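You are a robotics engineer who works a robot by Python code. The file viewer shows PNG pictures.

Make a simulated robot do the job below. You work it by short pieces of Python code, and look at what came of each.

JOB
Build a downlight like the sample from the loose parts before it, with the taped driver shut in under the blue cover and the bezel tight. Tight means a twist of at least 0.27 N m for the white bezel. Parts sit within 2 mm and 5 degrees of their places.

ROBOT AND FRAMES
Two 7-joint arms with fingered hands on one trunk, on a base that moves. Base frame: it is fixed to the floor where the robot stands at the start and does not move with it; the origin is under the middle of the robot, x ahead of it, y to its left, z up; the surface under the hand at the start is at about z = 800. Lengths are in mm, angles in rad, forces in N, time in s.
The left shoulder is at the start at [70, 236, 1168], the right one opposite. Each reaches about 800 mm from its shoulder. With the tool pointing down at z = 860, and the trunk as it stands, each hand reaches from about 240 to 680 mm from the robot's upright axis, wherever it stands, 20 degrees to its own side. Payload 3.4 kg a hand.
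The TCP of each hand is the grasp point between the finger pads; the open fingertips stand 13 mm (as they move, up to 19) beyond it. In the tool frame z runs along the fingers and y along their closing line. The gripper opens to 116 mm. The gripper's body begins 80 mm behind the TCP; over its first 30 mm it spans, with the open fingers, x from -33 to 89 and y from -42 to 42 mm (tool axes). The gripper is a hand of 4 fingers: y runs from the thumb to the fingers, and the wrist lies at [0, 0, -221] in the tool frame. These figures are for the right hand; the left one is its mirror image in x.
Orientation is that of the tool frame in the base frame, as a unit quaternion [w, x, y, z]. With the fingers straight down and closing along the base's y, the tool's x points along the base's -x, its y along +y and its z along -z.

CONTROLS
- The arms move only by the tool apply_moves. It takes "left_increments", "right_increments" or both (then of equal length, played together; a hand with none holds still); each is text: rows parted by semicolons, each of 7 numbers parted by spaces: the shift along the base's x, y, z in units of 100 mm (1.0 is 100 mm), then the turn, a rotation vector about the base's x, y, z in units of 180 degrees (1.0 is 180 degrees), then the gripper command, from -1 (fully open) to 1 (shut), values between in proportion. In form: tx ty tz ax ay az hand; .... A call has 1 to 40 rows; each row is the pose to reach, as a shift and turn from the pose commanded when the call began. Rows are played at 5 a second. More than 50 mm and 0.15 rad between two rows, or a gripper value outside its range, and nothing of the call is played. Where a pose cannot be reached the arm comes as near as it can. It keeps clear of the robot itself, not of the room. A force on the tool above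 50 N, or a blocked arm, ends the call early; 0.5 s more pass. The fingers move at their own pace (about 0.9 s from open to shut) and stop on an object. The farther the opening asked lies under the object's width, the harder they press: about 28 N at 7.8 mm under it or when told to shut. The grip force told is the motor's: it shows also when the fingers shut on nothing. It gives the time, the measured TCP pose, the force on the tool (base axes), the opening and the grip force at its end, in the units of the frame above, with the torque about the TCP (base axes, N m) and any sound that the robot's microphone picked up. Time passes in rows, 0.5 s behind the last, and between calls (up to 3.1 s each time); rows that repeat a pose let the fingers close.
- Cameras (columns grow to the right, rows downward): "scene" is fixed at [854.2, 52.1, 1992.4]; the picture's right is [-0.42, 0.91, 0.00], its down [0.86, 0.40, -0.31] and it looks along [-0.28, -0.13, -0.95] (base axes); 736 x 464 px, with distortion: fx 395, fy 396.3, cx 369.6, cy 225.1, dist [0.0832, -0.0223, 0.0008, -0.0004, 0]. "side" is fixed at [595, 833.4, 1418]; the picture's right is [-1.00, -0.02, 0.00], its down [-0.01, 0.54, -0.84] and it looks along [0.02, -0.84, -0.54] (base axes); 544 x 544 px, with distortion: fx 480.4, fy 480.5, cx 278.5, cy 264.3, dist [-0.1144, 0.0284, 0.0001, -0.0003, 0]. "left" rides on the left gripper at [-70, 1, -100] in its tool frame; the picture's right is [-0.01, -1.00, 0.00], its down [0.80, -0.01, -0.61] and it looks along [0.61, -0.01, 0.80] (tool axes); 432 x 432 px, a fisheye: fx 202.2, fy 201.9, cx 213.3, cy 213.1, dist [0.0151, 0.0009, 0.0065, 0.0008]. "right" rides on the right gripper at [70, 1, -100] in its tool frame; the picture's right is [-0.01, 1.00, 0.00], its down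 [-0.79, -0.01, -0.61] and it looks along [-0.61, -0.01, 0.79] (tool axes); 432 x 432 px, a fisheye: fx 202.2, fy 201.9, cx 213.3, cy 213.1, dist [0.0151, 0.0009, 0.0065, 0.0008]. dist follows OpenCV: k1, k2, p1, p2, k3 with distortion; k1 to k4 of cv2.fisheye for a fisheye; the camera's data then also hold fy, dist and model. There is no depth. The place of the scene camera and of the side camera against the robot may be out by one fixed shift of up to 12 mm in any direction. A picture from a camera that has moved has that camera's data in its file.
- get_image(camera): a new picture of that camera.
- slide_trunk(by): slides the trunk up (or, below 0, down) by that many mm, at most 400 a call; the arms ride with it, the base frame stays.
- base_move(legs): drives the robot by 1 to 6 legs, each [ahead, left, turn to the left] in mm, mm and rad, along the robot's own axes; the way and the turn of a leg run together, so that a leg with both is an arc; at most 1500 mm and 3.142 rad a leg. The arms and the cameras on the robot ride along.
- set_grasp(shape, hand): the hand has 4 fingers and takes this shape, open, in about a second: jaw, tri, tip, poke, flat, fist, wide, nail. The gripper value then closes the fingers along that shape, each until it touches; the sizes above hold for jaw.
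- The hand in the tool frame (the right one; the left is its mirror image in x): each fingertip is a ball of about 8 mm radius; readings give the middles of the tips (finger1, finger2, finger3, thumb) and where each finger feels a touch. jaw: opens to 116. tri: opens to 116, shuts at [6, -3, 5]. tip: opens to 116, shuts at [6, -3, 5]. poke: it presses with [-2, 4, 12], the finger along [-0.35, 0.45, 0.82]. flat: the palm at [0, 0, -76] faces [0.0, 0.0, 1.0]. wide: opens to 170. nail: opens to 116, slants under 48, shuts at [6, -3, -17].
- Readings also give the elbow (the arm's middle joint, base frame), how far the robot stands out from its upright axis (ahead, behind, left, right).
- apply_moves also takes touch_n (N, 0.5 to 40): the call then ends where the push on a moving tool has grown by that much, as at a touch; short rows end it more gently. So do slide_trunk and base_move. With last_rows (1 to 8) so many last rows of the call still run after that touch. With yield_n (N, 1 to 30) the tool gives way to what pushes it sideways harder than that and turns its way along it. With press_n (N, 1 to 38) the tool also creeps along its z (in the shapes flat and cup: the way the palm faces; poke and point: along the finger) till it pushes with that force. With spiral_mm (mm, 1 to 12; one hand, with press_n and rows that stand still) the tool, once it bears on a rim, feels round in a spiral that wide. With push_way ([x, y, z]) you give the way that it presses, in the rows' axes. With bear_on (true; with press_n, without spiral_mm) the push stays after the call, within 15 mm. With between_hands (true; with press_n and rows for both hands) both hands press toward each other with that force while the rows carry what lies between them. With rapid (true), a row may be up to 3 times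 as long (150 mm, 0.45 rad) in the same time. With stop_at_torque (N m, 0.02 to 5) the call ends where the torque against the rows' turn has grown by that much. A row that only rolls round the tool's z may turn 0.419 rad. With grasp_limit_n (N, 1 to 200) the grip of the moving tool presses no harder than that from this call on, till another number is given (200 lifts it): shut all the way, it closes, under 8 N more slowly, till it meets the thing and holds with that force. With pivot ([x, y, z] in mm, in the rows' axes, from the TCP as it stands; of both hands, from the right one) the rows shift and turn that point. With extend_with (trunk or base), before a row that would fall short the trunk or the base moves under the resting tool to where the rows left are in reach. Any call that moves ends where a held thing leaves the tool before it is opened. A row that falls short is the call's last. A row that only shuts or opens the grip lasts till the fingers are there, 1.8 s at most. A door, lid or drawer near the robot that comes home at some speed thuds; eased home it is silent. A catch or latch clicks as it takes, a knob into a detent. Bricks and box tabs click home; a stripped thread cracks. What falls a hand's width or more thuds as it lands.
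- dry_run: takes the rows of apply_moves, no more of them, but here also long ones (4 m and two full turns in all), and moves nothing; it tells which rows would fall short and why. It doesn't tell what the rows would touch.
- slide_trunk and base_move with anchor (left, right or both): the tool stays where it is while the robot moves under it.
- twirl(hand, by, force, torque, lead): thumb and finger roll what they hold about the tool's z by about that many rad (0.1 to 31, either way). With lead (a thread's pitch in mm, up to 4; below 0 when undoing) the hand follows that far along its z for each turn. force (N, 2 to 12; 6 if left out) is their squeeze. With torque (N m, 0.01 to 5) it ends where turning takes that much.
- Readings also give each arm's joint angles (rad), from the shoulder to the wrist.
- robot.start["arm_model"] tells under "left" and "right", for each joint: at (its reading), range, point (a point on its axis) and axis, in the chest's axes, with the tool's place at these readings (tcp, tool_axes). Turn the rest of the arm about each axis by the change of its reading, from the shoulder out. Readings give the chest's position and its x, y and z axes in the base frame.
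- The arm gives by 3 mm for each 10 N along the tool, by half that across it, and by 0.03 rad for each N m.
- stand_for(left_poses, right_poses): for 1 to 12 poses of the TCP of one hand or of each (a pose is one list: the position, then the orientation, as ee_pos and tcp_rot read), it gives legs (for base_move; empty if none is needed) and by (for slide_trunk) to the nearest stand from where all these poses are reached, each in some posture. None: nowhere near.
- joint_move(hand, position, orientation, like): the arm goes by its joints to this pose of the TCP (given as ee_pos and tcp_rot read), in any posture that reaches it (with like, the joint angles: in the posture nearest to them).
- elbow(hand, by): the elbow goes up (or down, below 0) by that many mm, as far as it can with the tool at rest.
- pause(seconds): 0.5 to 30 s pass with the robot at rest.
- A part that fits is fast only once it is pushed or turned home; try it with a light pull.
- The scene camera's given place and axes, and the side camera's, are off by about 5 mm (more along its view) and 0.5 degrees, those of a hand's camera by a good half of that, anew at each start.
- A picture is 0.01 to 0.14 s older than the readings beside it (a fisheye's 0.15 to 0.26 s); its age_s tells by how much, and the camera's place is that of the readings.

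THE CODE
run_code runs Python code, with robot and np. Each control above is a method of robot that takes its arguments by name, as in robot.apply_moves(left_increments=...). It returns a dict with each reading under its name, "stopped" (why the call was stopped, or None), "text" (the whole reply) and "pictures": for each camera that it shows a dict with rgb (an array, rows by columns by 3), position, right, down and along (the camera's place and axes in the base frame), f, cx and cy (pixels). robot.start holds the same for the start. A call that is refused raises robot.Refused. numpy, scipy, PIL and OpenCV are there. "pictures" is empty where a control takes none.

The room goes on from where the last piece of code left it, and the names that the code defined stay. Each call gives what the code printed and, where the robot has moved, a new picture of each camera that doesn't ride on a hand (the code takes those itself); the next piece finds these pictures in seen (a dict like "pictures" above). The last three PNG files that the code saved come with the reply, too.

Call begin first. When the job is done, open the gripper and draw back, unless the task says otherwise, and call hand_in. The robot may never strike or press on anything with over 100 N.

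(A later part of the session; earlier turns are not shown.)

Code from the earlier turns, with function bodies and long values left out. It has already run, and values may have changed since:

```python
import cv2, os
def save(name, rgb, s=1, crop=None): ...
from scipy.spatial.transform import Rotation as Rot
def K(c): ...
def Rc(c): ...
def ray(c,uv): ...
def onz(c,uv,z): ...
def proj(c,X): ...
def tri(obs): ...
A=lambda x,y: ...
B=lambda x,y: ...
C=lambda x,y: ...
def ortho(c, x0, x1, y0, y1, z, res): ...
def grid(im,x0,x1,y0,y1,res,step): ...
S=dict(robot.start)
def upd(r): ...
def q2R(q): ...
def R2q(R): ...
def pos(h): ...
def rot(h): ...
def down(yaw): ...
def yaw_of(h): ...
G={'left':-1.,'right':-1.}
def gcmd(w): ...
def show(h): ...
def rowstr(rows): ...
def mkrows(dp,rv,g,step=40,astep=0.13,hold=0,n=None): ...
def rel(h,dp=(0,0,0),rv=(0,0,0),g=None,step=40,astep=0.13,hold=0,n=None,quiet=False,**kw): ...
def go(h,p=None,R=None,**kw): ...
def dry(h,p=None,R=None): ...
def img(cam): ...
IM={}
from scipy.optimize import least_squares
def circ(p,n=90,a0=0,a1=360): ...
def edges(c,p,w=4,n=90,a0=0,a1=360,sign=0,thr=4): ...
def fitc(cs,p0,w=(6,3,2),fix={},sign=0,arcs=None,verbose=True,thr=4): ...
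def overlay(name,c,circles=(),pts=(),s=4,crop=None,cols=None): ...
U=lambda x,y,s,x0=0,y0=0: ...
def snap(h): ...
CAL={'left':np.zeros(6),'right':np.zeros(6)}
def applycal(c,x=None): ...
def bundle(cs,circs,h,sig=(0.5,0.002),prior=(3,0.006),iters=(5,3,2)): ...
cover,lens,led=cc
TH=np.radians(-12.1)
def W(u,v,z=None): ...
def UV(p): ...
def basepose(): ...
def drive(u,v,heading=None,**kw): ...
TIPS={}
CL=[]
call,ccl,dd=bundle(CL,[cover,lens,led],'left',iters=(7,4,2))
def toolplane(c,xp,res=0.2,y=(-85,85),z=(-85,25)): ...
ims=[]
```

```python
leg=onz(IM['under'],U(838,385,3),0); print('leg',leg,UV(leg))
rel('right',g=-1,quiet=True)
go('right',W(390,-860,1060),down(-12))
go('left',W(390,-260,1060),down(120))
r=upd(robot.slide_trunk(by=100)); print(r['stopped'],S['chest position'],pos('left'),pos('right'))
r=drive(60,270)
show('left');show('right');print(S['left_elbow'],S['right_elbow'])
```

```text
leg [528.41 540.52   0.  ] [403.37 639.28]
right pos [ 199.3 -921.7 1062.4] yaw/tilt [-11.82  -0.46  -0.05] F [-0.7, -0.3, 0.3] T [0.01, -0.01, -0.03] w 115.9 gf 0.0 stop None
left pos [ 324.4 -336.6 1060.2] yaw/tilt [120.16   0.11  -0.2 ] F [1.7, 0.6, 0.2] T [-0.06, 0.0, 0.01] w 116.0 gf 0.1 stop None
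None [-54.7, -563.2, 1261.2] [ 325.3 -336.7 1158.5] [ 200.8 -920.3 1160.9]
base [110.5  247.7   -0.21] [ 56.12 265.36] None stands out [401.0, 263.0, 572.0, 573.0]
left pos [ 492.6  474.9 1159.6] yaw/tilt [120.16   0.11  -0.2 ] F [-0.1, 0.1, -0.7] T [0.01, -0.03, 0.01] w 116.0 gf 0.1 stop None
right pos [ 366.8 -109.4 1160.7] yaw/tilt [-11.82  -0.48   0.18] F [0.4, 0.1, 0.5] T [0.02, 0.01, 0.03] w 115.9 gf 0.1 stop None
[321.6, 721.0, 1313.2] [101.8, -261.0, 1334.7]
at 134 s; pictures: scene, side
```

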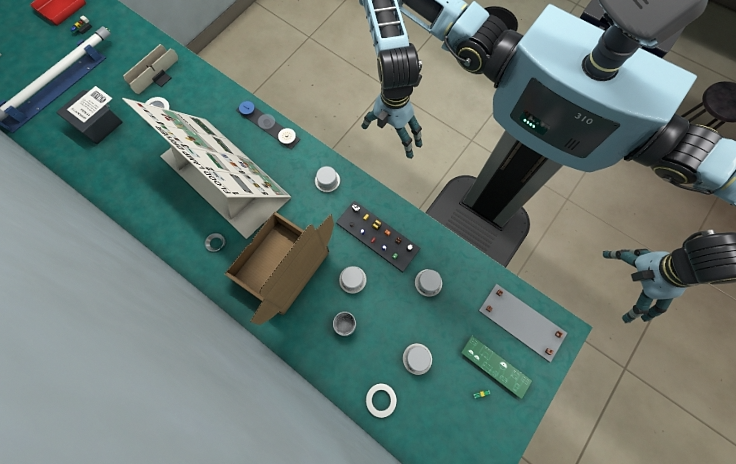

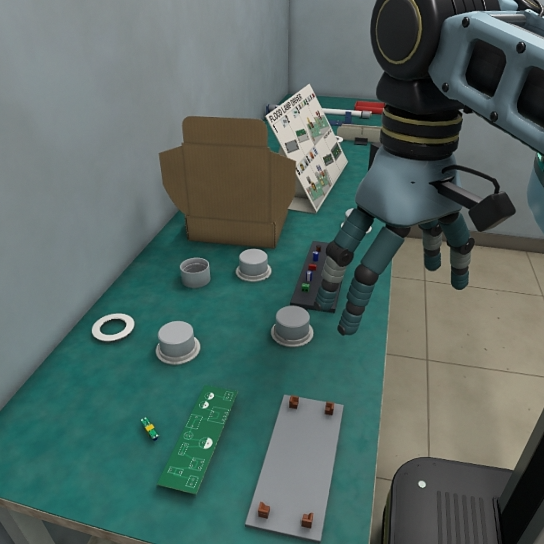

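```python
go('right',W(400,110,1160),down(-12))
go('left',W(400,500,1100),down(140))
print(S['left_elbow'],S['right_elbow'])
r=drive(290,280)
show('left');show('right');print(UV(S['left_elbow']),S['left_elbow'],UV(S['right_elbow']),S['right_elbow'])
h0=snap('right'); save('a.png',h0['rgb'],2.5)
d0=snap('left'); save('b.png',d0['rgb'],2.5)
```

```text
right pos [ 414.7   22.3 1160.1] yaw/tilt [-12.06   0.01  -0.11] F [0.0, 0.9, 0.0] T [-0.01, 0.01, -0.02] w 115.9 gf 0.1 stop None
left pos [ 496.9  405.7 1097.8] yaw/tilt [140.12   0.07   0.15] F [0.4, 0.9, 0.4] T [0.0, 0.01, 0.04] w 116.0 gf 0.0 stop None
[365.1, 672.9, 1377.1] [194.3, -177.9, 1456.5]
base [343.4 214.9  -0.2] [290.72 282.11] None stands out [408.0, 263.0, 543.0, 474.0]
left pos [ 733.6  370.4 1098. ] yaw/tilt [139.87   0.15  -0.07] F [-0.1, 0.4, 0.5] T [0.01, -0.01, 0.0] w 116.0 gf 0.1 stop None
right pos [ 649.1  -13.4 1159. ] yaw/tilt [-12.17   0.    -0.  ] F [-0.7, -0.5, -0.3] T [0.03, 0.0, -0.01] w 115.9 gf 0.0 stop None
[455.09 750.98] [602.4, 638.9, 1374.7] [ 461.56 -117.87] [426.6, -212.0, 1454.2]
at 139 s; pictures: scene, side, a.png, b.png
```

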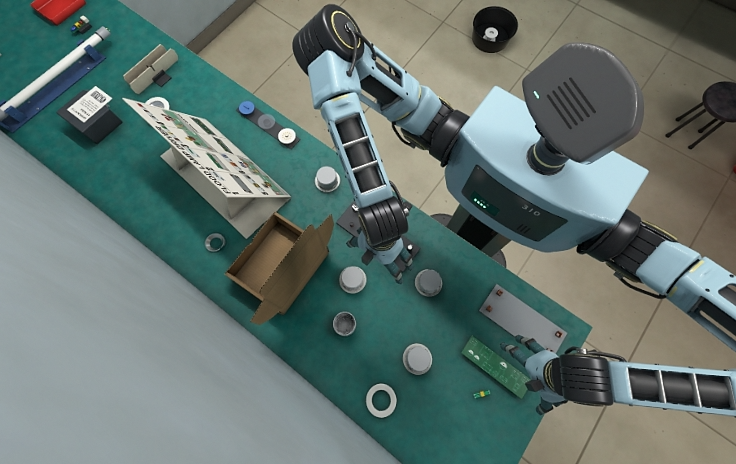

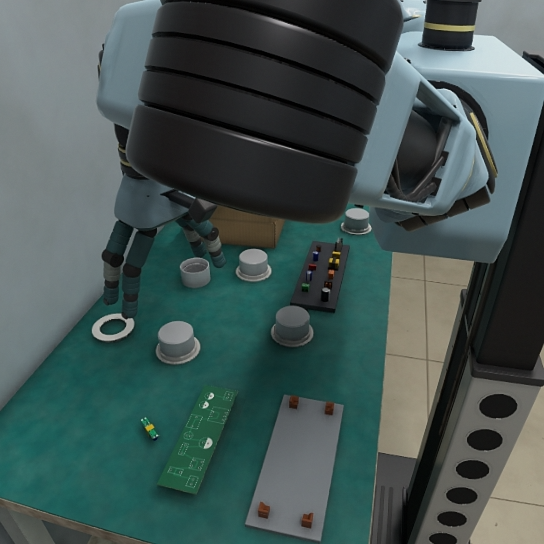

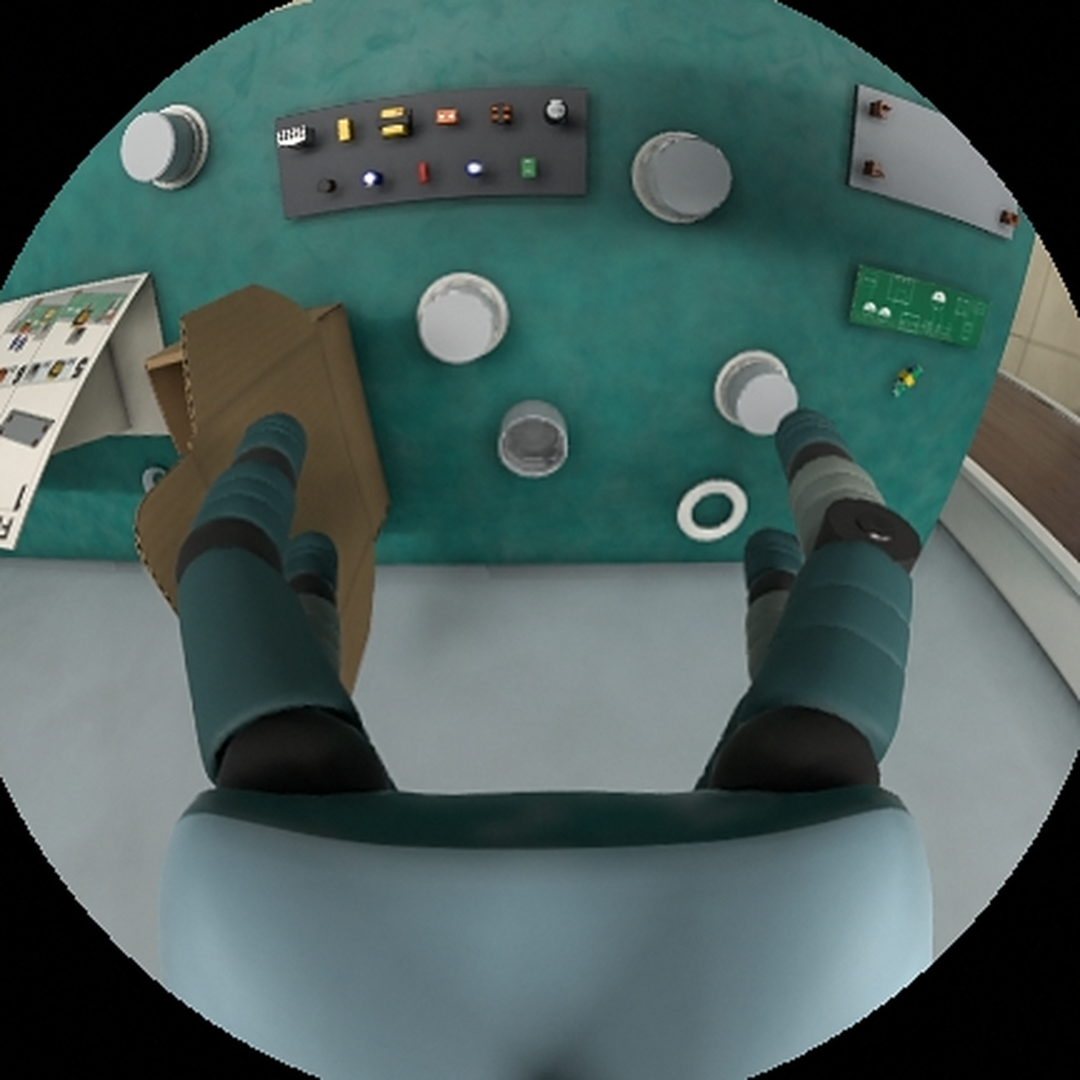

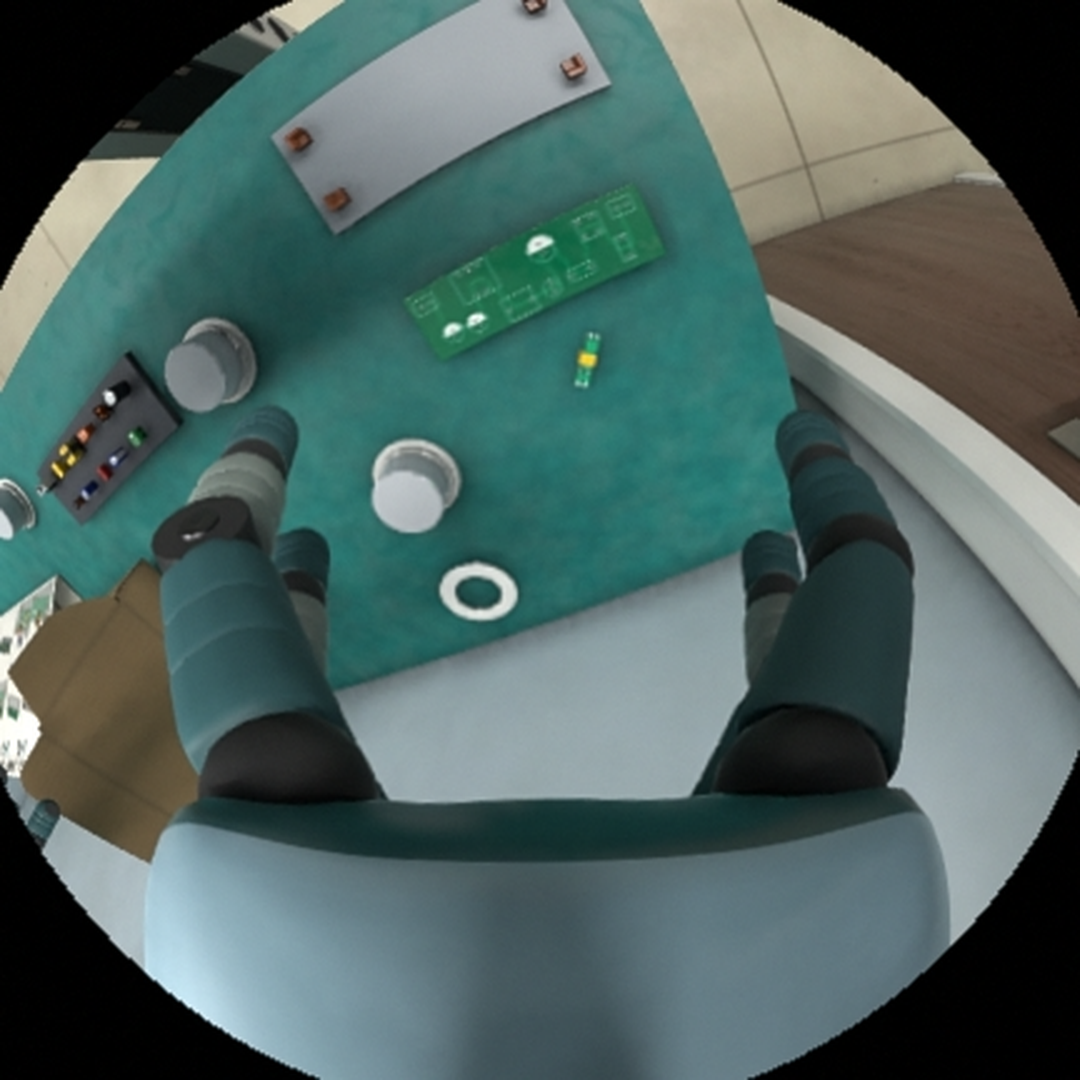

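```python
print(onz(h0,U(533,445,2.5),838))
go('right',[785,-48,1000],down(-12),step=30); print(UV(S['right_elbow']),S['right_elbow'])
go('right',[790,-50,910],down(-12),step=25,hold=2); print(UV(S['right_elbow']),S['right_elbow'])
h1=snap('right')
go('right',[850,-62,880],down(-12),step=25,hold=2); print(UV(S['right_elbow']),S['right_elbow'])
h2=snap('right')
go('right',[760,-42,875],down(-12),step=25,hold=2); print(UV(S['right_elbow']),S['right_elbow'])
h3=snap('right')
def zoom(name,c,X,r=60,s=8,circles=(),pts=(),gam=1):
    u=proj(c,X)[0]; x0=int(np.clip(u[0]-r,0,c['rgb'].shape[1]-2*r)); y0=int(np.clip(u[1]-r,0,c['rgb'].shape[0]-2*r))
    d=dict(c); d['rgb']=np.clip(255*(c['rgb']/255.)**gam,0,255).astype(np.uint8)
    im=overlay(name,d,circles,pts,s=s,crop=(x0,y0,x0+2*r,y0+2*r)); print(name,'origin',x0,y0,'scale',s); return im
for n,c in(('a.png',h1),('b.png',h2),('c.png',h3)): zoom(n,c,[787,-51,825],r=64,s=8,gam=0.8)
```

```text
[792.74 -47.86 838.  ]
right pos [ 783.8  -46.3 1001.1] yaw/tilt [-12.17   0.    -0.  ] F [-0.1, -0.1, 0.1] T [0.02, -0.01, 0.01] w 115.9 gf 0.1 stop None
[588.39 -83.11] [557.9, -204.6, 1353.0]
right pos [783.2 -48.6 979.8] yaw/tilt [-12.17   0.    -0.  ] F [0.5, -0.2, -0.8] T [-0.03, 0.0, 0.0] w 115.9 gf 0.0 stop None
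[590.45 -86.04] [559.3, -207.9, 1340.7]
right pos [784.1 -50.7 977.7] yaw/tilt [-12.17  -0.47   0.07] F [-0.2, 0.8, 0.4] T [-0.02, -0.01, 0.04] w 115.9 gf 0.1 stop None
[589.42 -86.47] [558.2, -208.1, 1337.2]
right pos [778.1 -50.  969.6] yaw/tilt [-12.17  -0.48   0.18] F [-0.5, -0.4, -0.4] T [0.0, 0.02, 0.01] w 115.9 gf 0.0 stop None
[588.65 -87.15] [557.3, -208.6, 1341.8]
a.png origin 150 73 scale 8
b.png origin 149 72 scale 8
c.png origin 151 78 scale 8
at 144 s; pictures: scene, side, a.png, b.png, c.png
```

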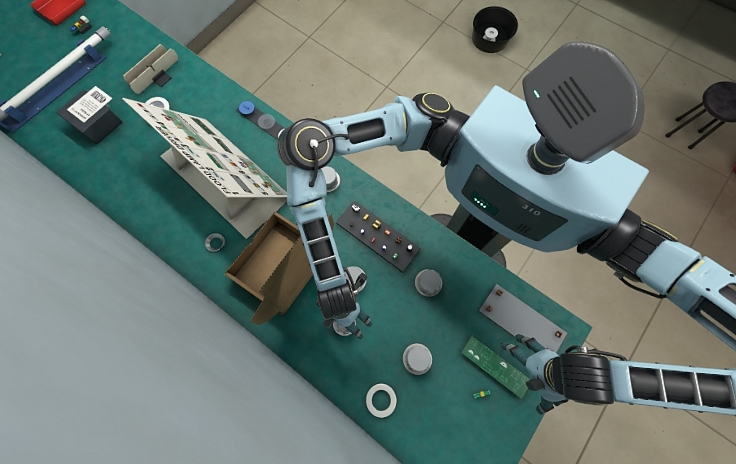

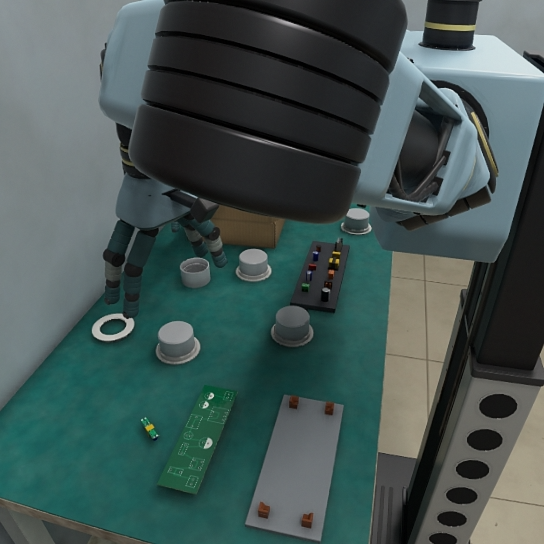

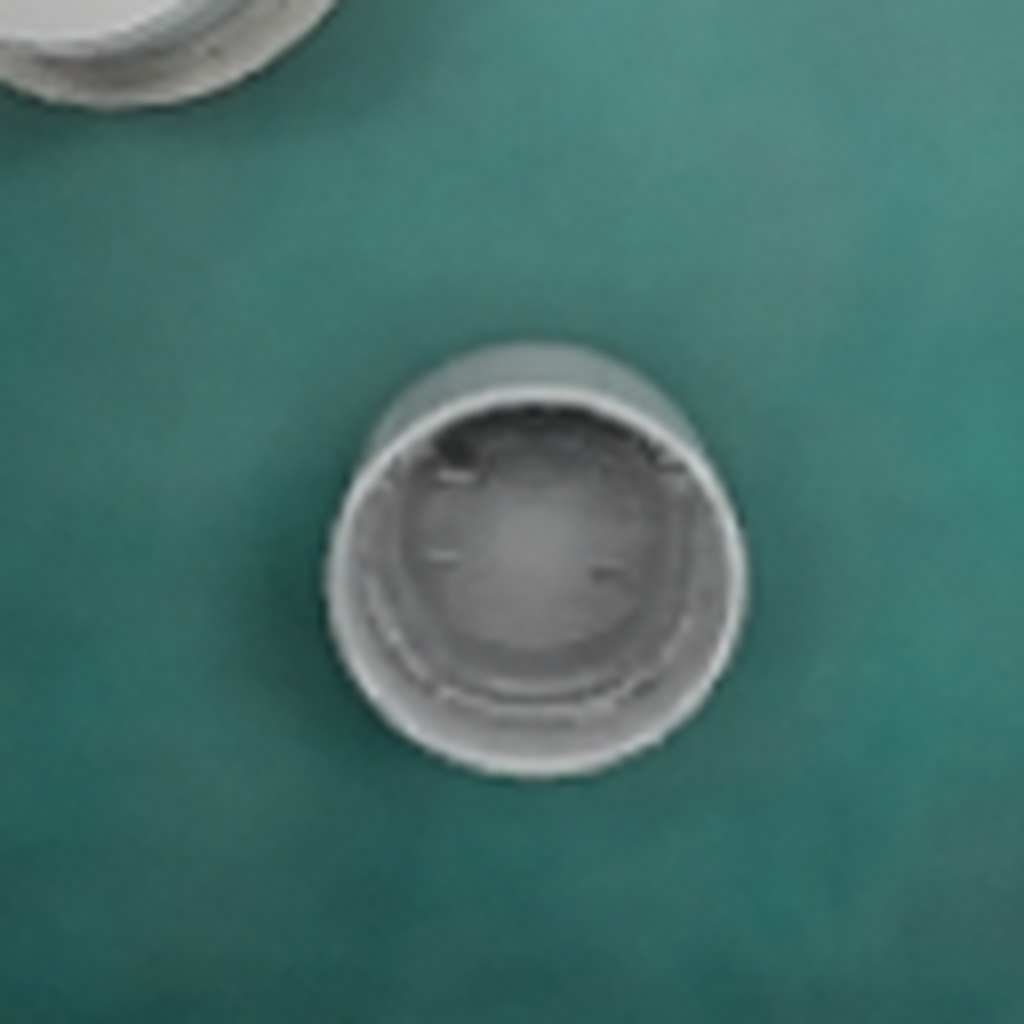

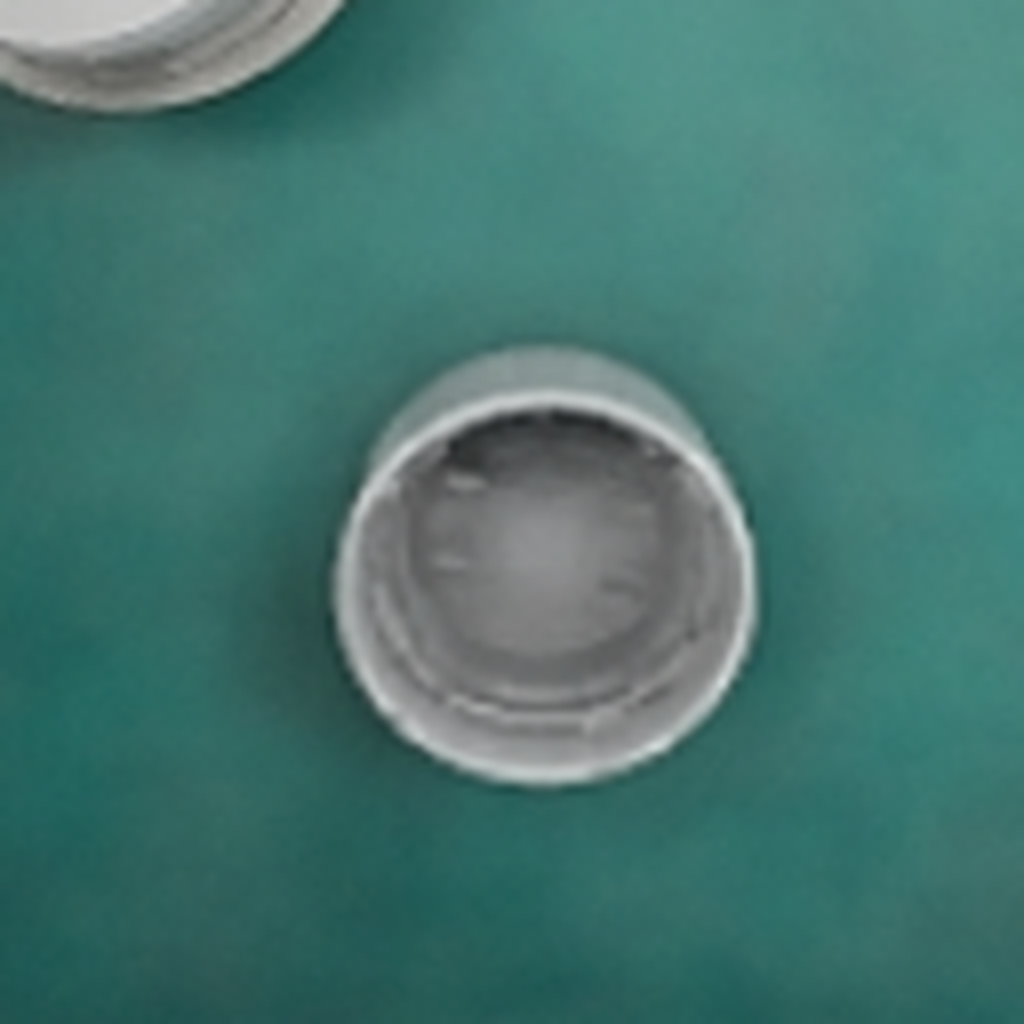

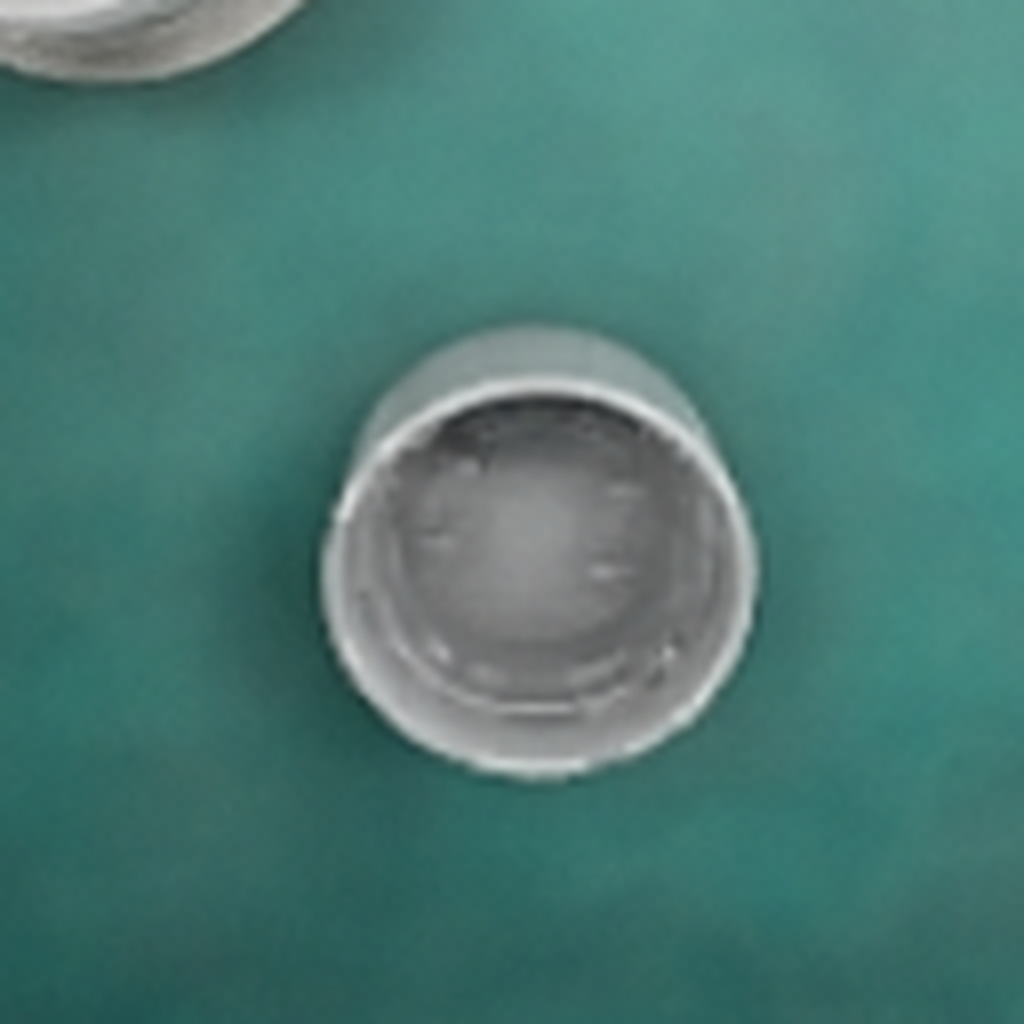

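```python
print(S['text'])
dry('right',[790,-50,880],down(-12))
```

```text
clock: 144.1
left_ee_pos: [731.9, 369.8, 1098.1]
left_tcp_rot: [0.001, 0.939, -0.344, 0.0]
left_wrist_force: [0.5, 0.6, -0.3]
left_wrist_torque: [0.01, 0.01, 0.01]
left_gripper_width: 116.0
left_grasp_force: 0.0
left_shape: jaw
left_fingertips: [[-19.3, 67.0, 5.7], [19.1, 66.3, 5.6], [19.4, -66.5, 5.0], [-18.6, -65.8, 5.1]]
left_joint angles: [-0.525, 2.054, 0.686, 2.334, -1.197, 1.361, 2.08]
left_elbow: [599.2, 638.4, 1374.5]
right_ee_pos: [778.1, -50.0, 969.6]
right_tcp_rot: [0.004, 0.106, 0.994, 0.002]
right_wrist_force: [-0.5, -0.4, -0.4]
right_wrist_torque: [0.0, 0.02, 0.01]
right_gripper_width: 115.9
right_grasp_force: 0.0
right_shape: jaw
right_fingertips: [[18.8, 65.9, 4.7], [-18.7, 66.9, 5.0], [-18.5, -66.2, 5.8], [18.5, -66.3, 5.0]]
right_joint angles: [-1.164, 2.553, 0.831, 1.74, -1.286, 1.031, 2.524]
right_elbow: [557.3, -208.6, 1341.8]
right hand out of reach, approached as far as the arm can: row 1 (row 1: joint 1, 2 at its end (1 is at the shoulder); short by 12.0 mm and 0.0 rad)
right joints allow a turn about the tool's z of: [0.349, -5.411]
trunk travel left (down, up): [-767.0, 173.0]
robot x, y, heading: [343.4, 214.9, -0.205]
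stands out: [529.0, 263.0, 543.0, 447.0]
chest position: [347.3, 215.8, 1260.5]
chest axes: [[0.9784, -0.2066, -0.0025], [0.2066, 0.9784, -0.0002], [0.0025, -0.0003, 1.0]]
right hand would fall short: row 1, 2, 3 (row 1: joint 1, 2 at its end (1 is at the shoulder); short by 27.0 mm and 0.0 rad; another posture of the arm reaches the last pose; with extend_with the robot looks for a place from which the rows are in reach)
right fingertips at the last pose, as now bent (base frame): [[789.0, 17.0, 877.0], [826.0, 9.0, 877.0], [799.0, -120.0, 876.0], [762.0, -113.0, 876.0]]
at 144 s; pictures: scene, side
```

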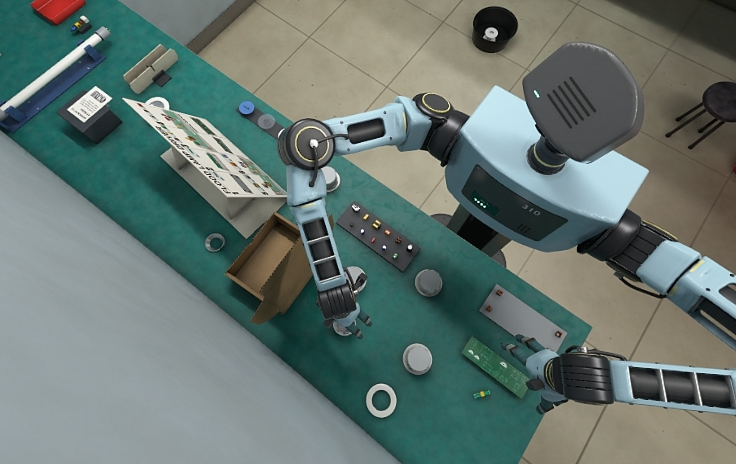

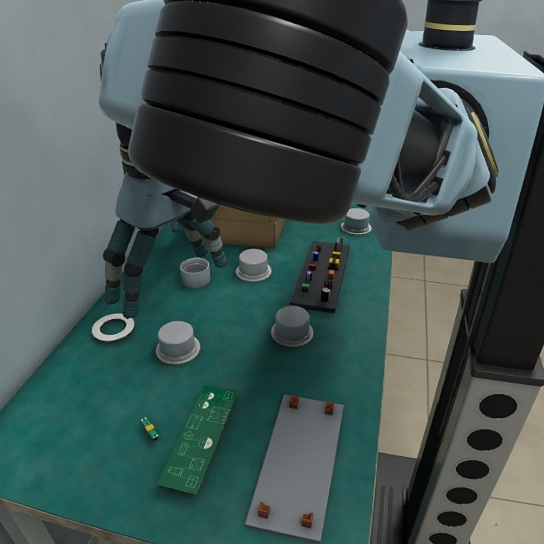

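```python
AM=robot.start['arm_model']
def fk(h,q):
    m=AM[h]; R=np.eye(3); t=np.zeros(3); pts=[]
    for i in range(7):
        p=np.array(m['point'][i]); a=np.array(m['axis'][i]); a=a/np.linalg.norm(a)
        pts.append(R@p+t)
        Ri=Rot.from_rotvec(a*(q[i]-m['at'][i])).as_matrix()
        t=R@(p-Ri@p)+t; R=R@Ri
    tcp=R@np.array(m['tcp'])+t; Rt=R@np.array(m['tool_axes']).T
    return tcp,Rt,np.array(pts)
def chest(): return np.array(S['chest position'],float),np.array(S['chest axes'],float).T
def fkw(h,q,ch=None):
    o,C_=ch or chest(); t,R,p=fk(h,q); return o+C_@t,C_@R,o+p@C_.T
def mkchest(u,v,z,hd=TH): return (W(u,v,z),Rot.from_euler('z',hd).as_matrix())
def ik(h,p,R,q0,ch=None,elz=None,wq=0.01):
    rg=np.array(AM[h]['range']); q0=np.clip(np.array(q0,float),rg[:,0]+.01,rg[:,1]-.01)
    def res(q):
        t,Rt,pts=fkw(h,q,ch)
        r=[(t-p),Rot.from_matrix(Rt@R.as_matrix().T).as_rotvec()*300,(q-q0)*wq*100]
        if elz is not None: r.append([(pts[3][2]-elz)*0.1])
        return np.concatenate(r)
    r=least_squares(res,q0,bounds=(rg[:,0],rg[:,1])); t,Rt,pts=fkw(h,r.x,ch)
    return r.x,np.linalg.norm(r.fun[:6]),pts
for h in('left','right'):
    t,R,p=fkw(h,S[h+'_joint angles']); print(t,pos(h),p[3],S[h+'_elbow'])
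print(S['chest axes'])
for tgt in ([790,-50,1000],[790,-50,820],W(650,50,1100)):
    for ez in(1300,1220):
        q,e,p=ik('right',np.array(tgt,float),down(-12),[1.8,1.0,-1.3,1.7,-1.2,1.5,1.5],elz=ez); print(q,round(e,1),UV(p[3]),p[3][2])
for tgt in ([790,364,1000],[790,364,810],[923,125,810]):
    for ez in(1300,1220):
        q,e,p=ik('left',np.array(tgt,float),down(168),[1.8,1.0,-1.3,1.7,-1.2,1.5,1.5],elz=ez); print(q,round(e,1),UV(p[3]),p[3][2])
```

```text
[ 730.05  371.97 1098.94] [ 731.9  369.8 1098.1] [ 599.84  642.53 1373.24] [599.2, 638.4, 1374.5]
[777.22 -48.77 969.42] [778.1 -50.  969.6] [ 559.7  -207.71 1337.39] [557.3, -208.6, 1341.8]
[[0.9784, -0.2066, -0.0025], [0.2066, 0.9784, -0.0002], [0.0025, -0.0003, 1.0]]
[ 1.79  0.69 -1.97  1.69 -1.43  1.3   2.52] 0.0 [ 588.53 -104.71] 1299.5846184957031
[ 1.37  0.73 -1.44  1.69 -1.72  1.59  2.52] 0.0 [ 582.48 -112.97] 1220.317131533183
[ 1.7   0.29 -2.57  1.4  -1.15  0.68  2.41] 0.3 [630.66 -14.64] 1270.8526554016885
[ 1.47  0.5  -2.14  1.4  -1.56  0.94  2.49] 0.0 [611.73 -62.09] 1219.3201847578807
[ 1.95  1.23 -1.75  2.28 -1.36  1.62  2.62] 0.0 [ 476.49 -199.69] 1299.4746141589674
[ 1.14  1.14 -0.89  2.28 -1.52  1.9   2.66] 0.0 [ 493.04 -191.3 ] 1221.0349127320137
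[ 1.92  1.07 -2.09  2.1  -1.53  1.31  2.55] 0.0 [508.79 748.98] 1299.301965479341
[ 1.25  1.12 -1.34  2.1  -1.72  1.59  2.54] 0.0 [499.58 754.44] 1220.5358555006123
[ 1.73  0.66 -2.57  1.79 -1.66  0.67  2.68] 0.2 [588.07 675.54] 1271.4967696024814
[ 1.44  0.87 -2.16  1.79 -1.85  0.93  2.62] 0.0 [552.25 713.78] 1219.2313402505126
[ 1.09 -0.32 -0.46  0.11 -2.86  1.2   1.97] 16.5 [600.23 421.37] 1165.7634004288911
[ 1.09 -0.28 -0.88  0.17 -2.45  1.21  2.01] 16.1 [597.52 423.02] 1157.6132191149625
at 144 s; pictures: none, as the robot has not moved
```

```python
go('right',W(660,110,1160),down(-12))
r=drive(20,280)
def jm(h,p,R,like,elz=None):
    q,e,pts=ik(h,np.array(p,float),R,like,elz=elz); print('plan',q,round(e,1),'elbow',UV(pts[3]),pts[3][2])
    r=upd(robot.joint_move(hand=h,position=[float(a) for a in p],orientation=[float(a) for a in R2q(R)],like=[float(a) for a in q]))
    show(h); print(S[h+'_joint angles'],UV(S[h+'_elbow']),S[h+'_elbow'][2]); return r
jm('right',W(380,60,1120),down(-12),[1.8,1.1,-1.5,2.2,-1.3,1.7,2.5],elz=1290)
jm('left',W(400,500,1100),down(140),[1.8,1.1,-1.5,2.2,-1.3,1.7,2.5],elz=1280)
```

```text
right pos [ 671.5  -32.1 1163.2] yaw/tilt [-11.71  -0.01   0.11] F [-0.4, -0.6, -0.2] T [-0.01, 0.01, 0.01] w 115.9 gf 0.0 stop None
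base [ 85.  268.9  -0.2] [ 26.75 280.74] None stands out [417.0, 263.0, 543.0, 498.0]
plan [ 1.78  1.19 -1.5   2.28 -1.34  1.72  2.69] 0.0 elbow [ 224.26 -197.01] 1290.0507230397666
right pos [ 382.7  -20.7 1119.9] yaw/tilt [-12.06   0.    -0.  ] F [0.4, -0.2, 0.3] T [-0.03, 0.0, 0.01] w 115.9 gf 0.1 stop None
[1.723, 1.19, -1.424, 2.29, -1.335, 1.747, 2.704] [ 228.84 -199.67] 1280.2
plan [ 1.71  1.12 -1.5   2.2  -1.41  1.69  2.16] 0.0 elbow [233.29 751.78] 1280.0818072551558
left pos [ 496.8  405.2 1099.4] yaw/tilt [140.01   0.04  -0.11] F [0.2, 0.0, -0.5] T [-0.01, 0.0, 0.0] w 116.0 gf 0.1 stop None
[1.569, 1.129, -1.388, 2.222, -1.461, 1.712, 2.175] [235.81 755.31] 1274.5
at 155 s; pictures: scene, side
```

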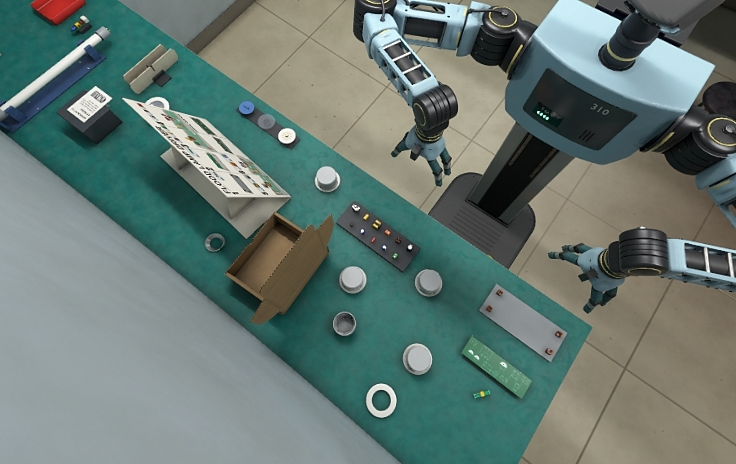

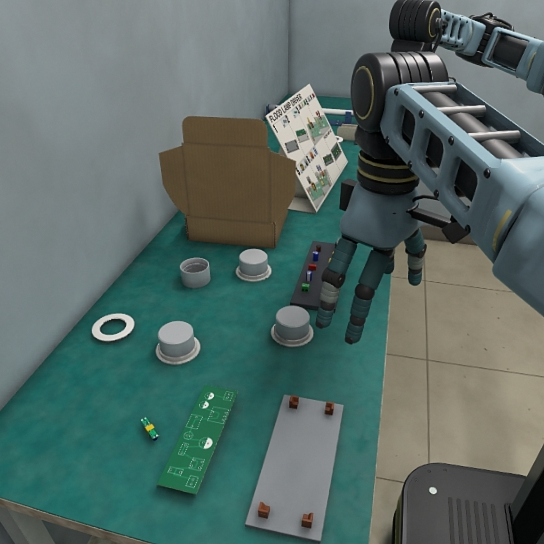

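```python
def segs(a,b,n=25): return np.linspace(np.array(a,float),np.array(b,float),n)
OBS={'lid':np.vstack([segs(W(664,-57,1120),W(890,-57,1120)),segs(W(594,-63,1030),W(664,-57,1060)),segs(W(664,-57,1120),W(664,-45,860))]),
     'sheet':np.vstack([segs([645,-431,1063],[519,-820,1067],45),segs([645,-431,1063],[502,-390,800]),segs([519,-820,1067],[378,-781,800])])}
def clear(h,q=None,ch=None):
    t,R,p=fkw(h,S[h+'_joint angles'] if q is None else q,ch)
    body=np.vstack([segs(p[1],p[3]),segs(p[3],p[5]),segs(p[5],t)])
    return {k:round(float(np.linalg.norm(body[:,None]-o[None],axis=2).min())) for k,o in OBS.items()}
def short():
    return [l for l in S['text'].split('\n') if 'reach' in l or 'short' in l or 'sound' in l.lower() or 'touch' in l or 'heard' in l]
_show=show
def show(h):
    print(h,'pos',pos(h),'ypr',yaw_of(h),'F',S[h+'_wrist_force'],'T',S[h+'_wrist_torque'],'w',S[h+'_gripper_width'],'gf',S[h+'_grasp_force'],'stop',S.get('stopped'),*short())
go('right',W(400,120,1160),down(-12))
r=drive(290,300)
print(clear('right'),S['right_joint angles'])
go('right',[785,-48,1050],down(-12),step=30); print(UV(S['right_elbow']),S['right_elbow'][2],clear('right'),S['right_joint angles'])
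go('right',[785,-48,960],down(-12),step=30); print(UV(S['right_elbow']),S['right_elbow'][2],clear('right'),S['right_joint angles'])
```

```text
right pos [ 414.4   31.  1158.3] ypr [-12.06   0.11   0.01] F [-0.7, 0.2, -0.3] T [0.0, 0.02, -0.05] w 115.9 gf 0.1 stop None
base [347.6 232.1  -0.2] [291.22 299.81] None stands out [433.0, 263.0, 537.0, 504.0]
{'lid': 200, 'sheet': 334} [1.726, 0.932, -1.367, 2.152, -1.306, 1.789, 2.84]
right pos [ 784.1  -46.2 1051.2] ypr [-12.17   0.34   0.04] F [0.1, 0.2, 0.0] T [-0.02, 0.0, -0.01] w 115.9 gf 0.1 stop None
[ 573.71 -110.5 ] 1262.6 {'lid': 150, 'sheet': 302} [1.525, 0.827, -1.51, 1.77, -1.595, 1.602, 2.529]
right pos [786.7 -49.8 956.6] ypr [-11.71  -0.22  -0.14] F [-0.5, -0.4, -0.7] T [0.03, -0.03, 0.02] w 115.9 gf 0.1 stop None
[ 573.74 -107.32] 1230.6 {'lid': 98, 'sheet': 283} [1.395, 0.805, -1.625, 1.712, -1.726, 1.407, 2.503]
at 162 s; pictures: scene, side
```

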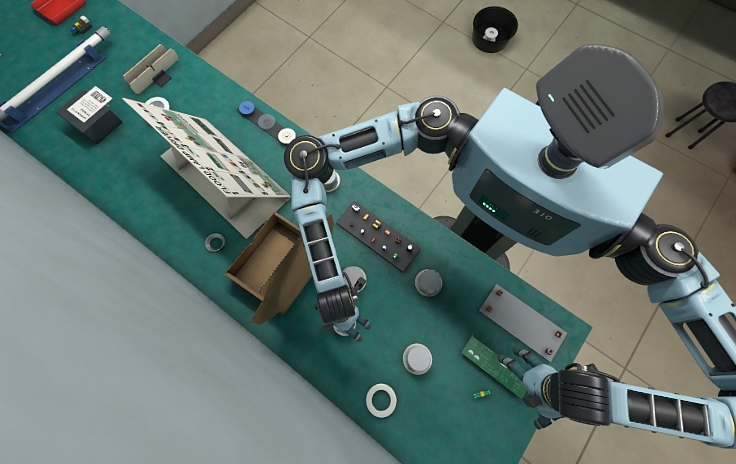

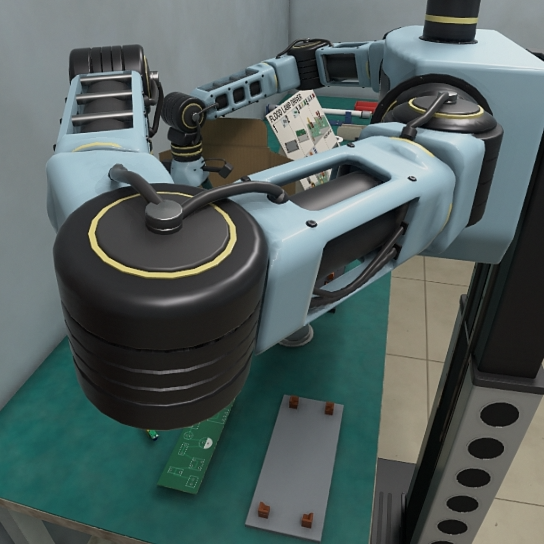

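```python
def st(h): print('   elbow',UV(S[h+'_elbow']),S[h+'_elbow'][2],clear(h),S[h+'_joint angles'],'chest z',S['chest position'][2])
upd(robot.elbow(hand='right',by=70)); show('right'); st('right')
go('right',[790,-48,900],down(-12),step=25,hold=2); st('right')
h1=snap('right')
zoom('a.png',h1,[792,-48,825],r=64,s=8,gam=0.8);
hs=fitc([h0,h1,h2,h3],[792,-48,838,33],w=(6,3,1.5))
```

```text
right pos [787.1 -49.8 956.6] ypr [-11.71  -0.22  -0.14] F [0.9, -0.6, -0.3] T [-0.03, 0.0, 0.02] w 115.9 gf 0.1 stop None
   elbow [ 584.98 -100.1 ] 1271.5 {'lid': 121, 'sheet': 309} [1.531, 0.773, -1.848, 1.689, -1.646, 1.267, 2.513] chest z 1287.2
right pos [789.  -47.8 901.5] ypr [-12.17   0.08   0.35] F [0.0, -0.1, -0.3] T [0.01, 0.01, 0.03] w 115.9 gf 0.0 stop None
   elbow [591.82 -91.48] 1246.8 {'lid': 91, 'sheet': 297} [1.419, 0.714, -1.874, 1.583, -1.698, 1.166, 2.501] chest z 1287.2
a.png origin 150 97 scale 8
fit [802.45 -50.36 820.99  34.41] med px [0.14, 0.28, 0.19, 0.6] [63, 81, 71, 75]
at 164 s; pictures: scene, side, a.png
```

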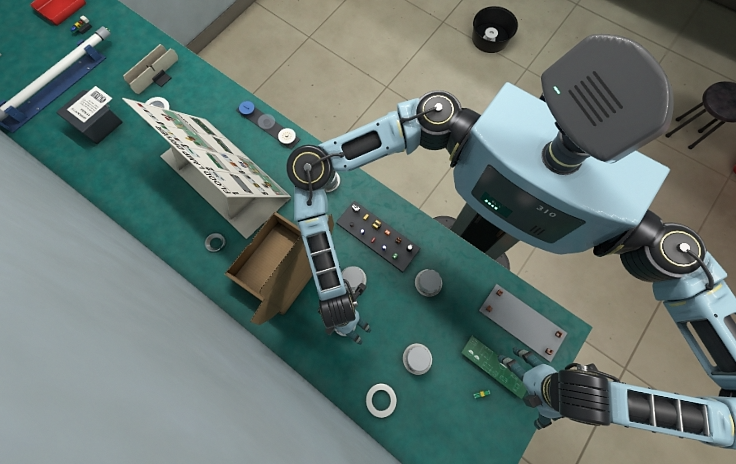

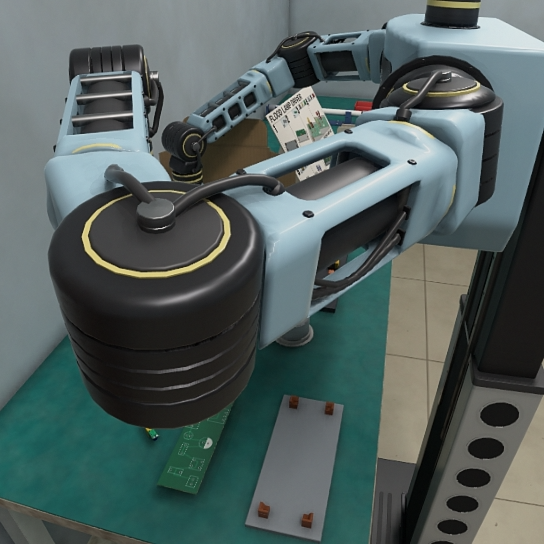

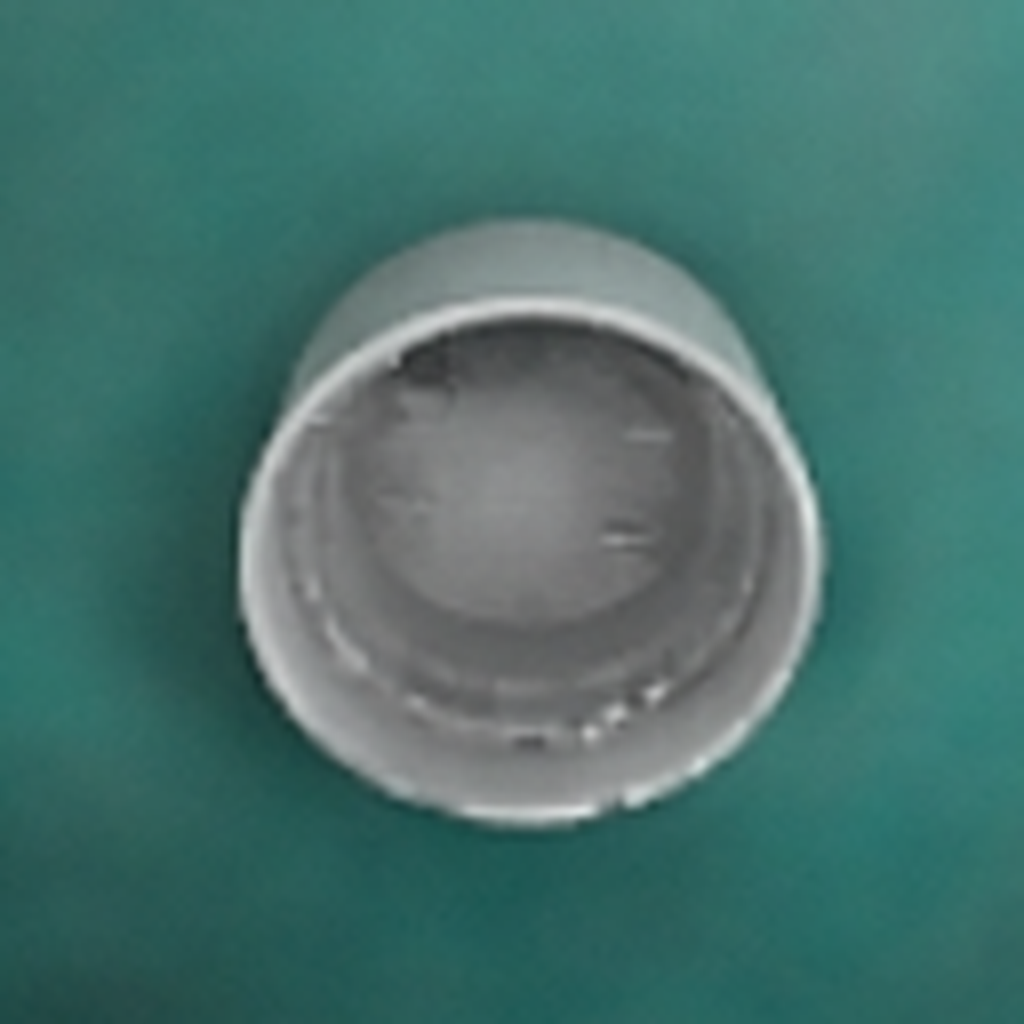

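```python
hs=fitc([h1],[792,-48,838,33],w=(5,3,1.5),sign=-1,fix={2:838})
hs=fitc([h0,h1,h2,h3],hs,w=(2,1.5),sign=-1)
hb=fitc([h1],[hs[0],hs[1],799,hs[3]],fix={0:hs[0],1:hs[1],3:hs[3]},arcs=[(130,210)],w=(4,2),sign=-1)
for ez in(1200,1230,1260):
    q,e,p=ik('right',np.r_[hs[:2],828],down(-12),S['right_joint angles'],elz=ez); print(q,round(e,1),UV(p[3]),p[3][2],clear('right',q))
zoom('a.png',h1,[792,-48,825],r=64,s=8,gam=0.8,circles=[hs,hb]);
```

```text
fit [794.27 -47.65 838.    32.1 ] med px [0.1] [89]
fit [799.16 -49.03 827.09  34.11] med px [0.16, 0.3, 0.68, 0.84] [86, 88, 85, 82]
fit [799.16 -49.03 786.24  34.11] med px [0.11] [90]
[ 1.24  0.59 -1.84  1.33 -1.76  1.07  2.42] 0.0 [596.14 -59.29] 1200.114452670505 {'lid': 63, 'sheet': 293}
[ 1.4   0.53 -2.1   1.33 -1.58  0.94  2.43] 0.0 [611.14 -47.42] 1229.5860589058657 {'lid': 82, 'sheet': 310}
[ 1.54  0.43 -2.36  1.33 -1.37  0.79  2.41] 0.0 [624.86 -26.15] 1258.8924574838575 {'lid': 105, 'sheet': 334}
a.png origin 150 97 scale 8
at 164 s; pictures: a.png
```

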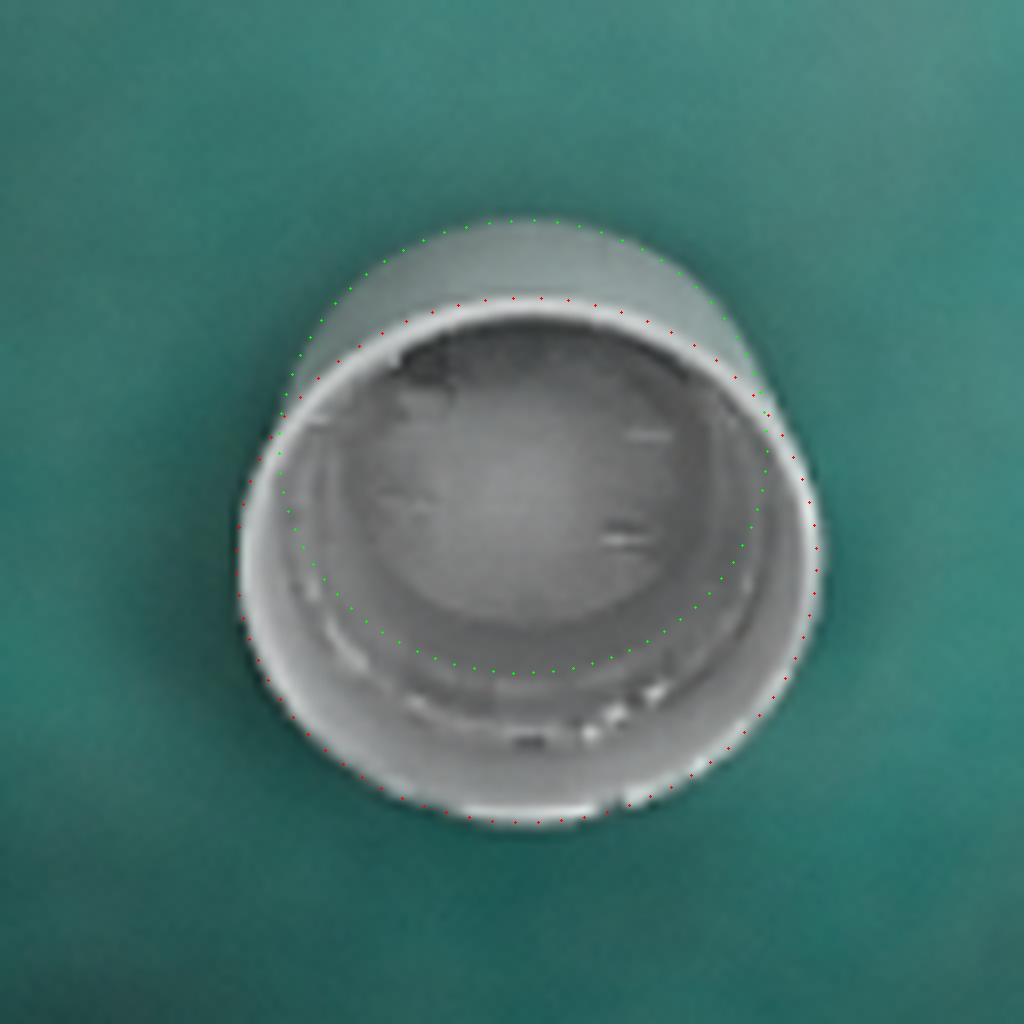

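```python
def fine(h,p=None,R=None,tol=0.9,n=3,**kw):
    for i in range(n):
        dp=0 if p is None else np.linalg.norm(np.array(p)-pos(h))
        da=0 if R is None else (R*rot(h).inv()).magnitude()
        if i>0 and dp<tol and da<0.007: break
        r=go(h,p,R,quiet=True,hold=1,**kw)
        if r['stopped']: break
    show(h)
upd(robot.elbow(hand='right',by=25)); st('right')
fine('right',[794,-47.6,862],down(-12),g=gcmd(92),step=15); st('right')
h4=snap('right'); hs=fitc([h4],[794.3,-47.7,838,32.1],w=(5,3,1.5),sign=-1,fix={2:838})
zoom('a.png',h4,hs[:3],r=100,s=5,gam=0.8,circles=[hs]);
```

```text
elbow [596.79 -80.29] 1270.3 {'lid': 107, 'sheet': 315} [1.52, 0.668, -2.042, 1.567, -1.613, 1.061, 2.508] chest z 1295.8
right pos [794.5 -47.7 862.1] ypr [-11.59   0.2    0.25] F [-0.4, 0.3, 0.7] T [-0.02, 0.0, -0.01] w 92.6 gf 0.1 stop None
   elbow [607.05 -62.34] 1243.5 {'lid': 91, 'sheet': 309} [1.429, 0.604, -2.046, 1.45, -1.628, 1.005, 2.47] chest z 1295.7
fit [795.27 -50.2  838.    32.86] med px [0.12] [89]
a.png origin 113 87 scale 5
at 167 s; pictures: scene, side, a.png
```

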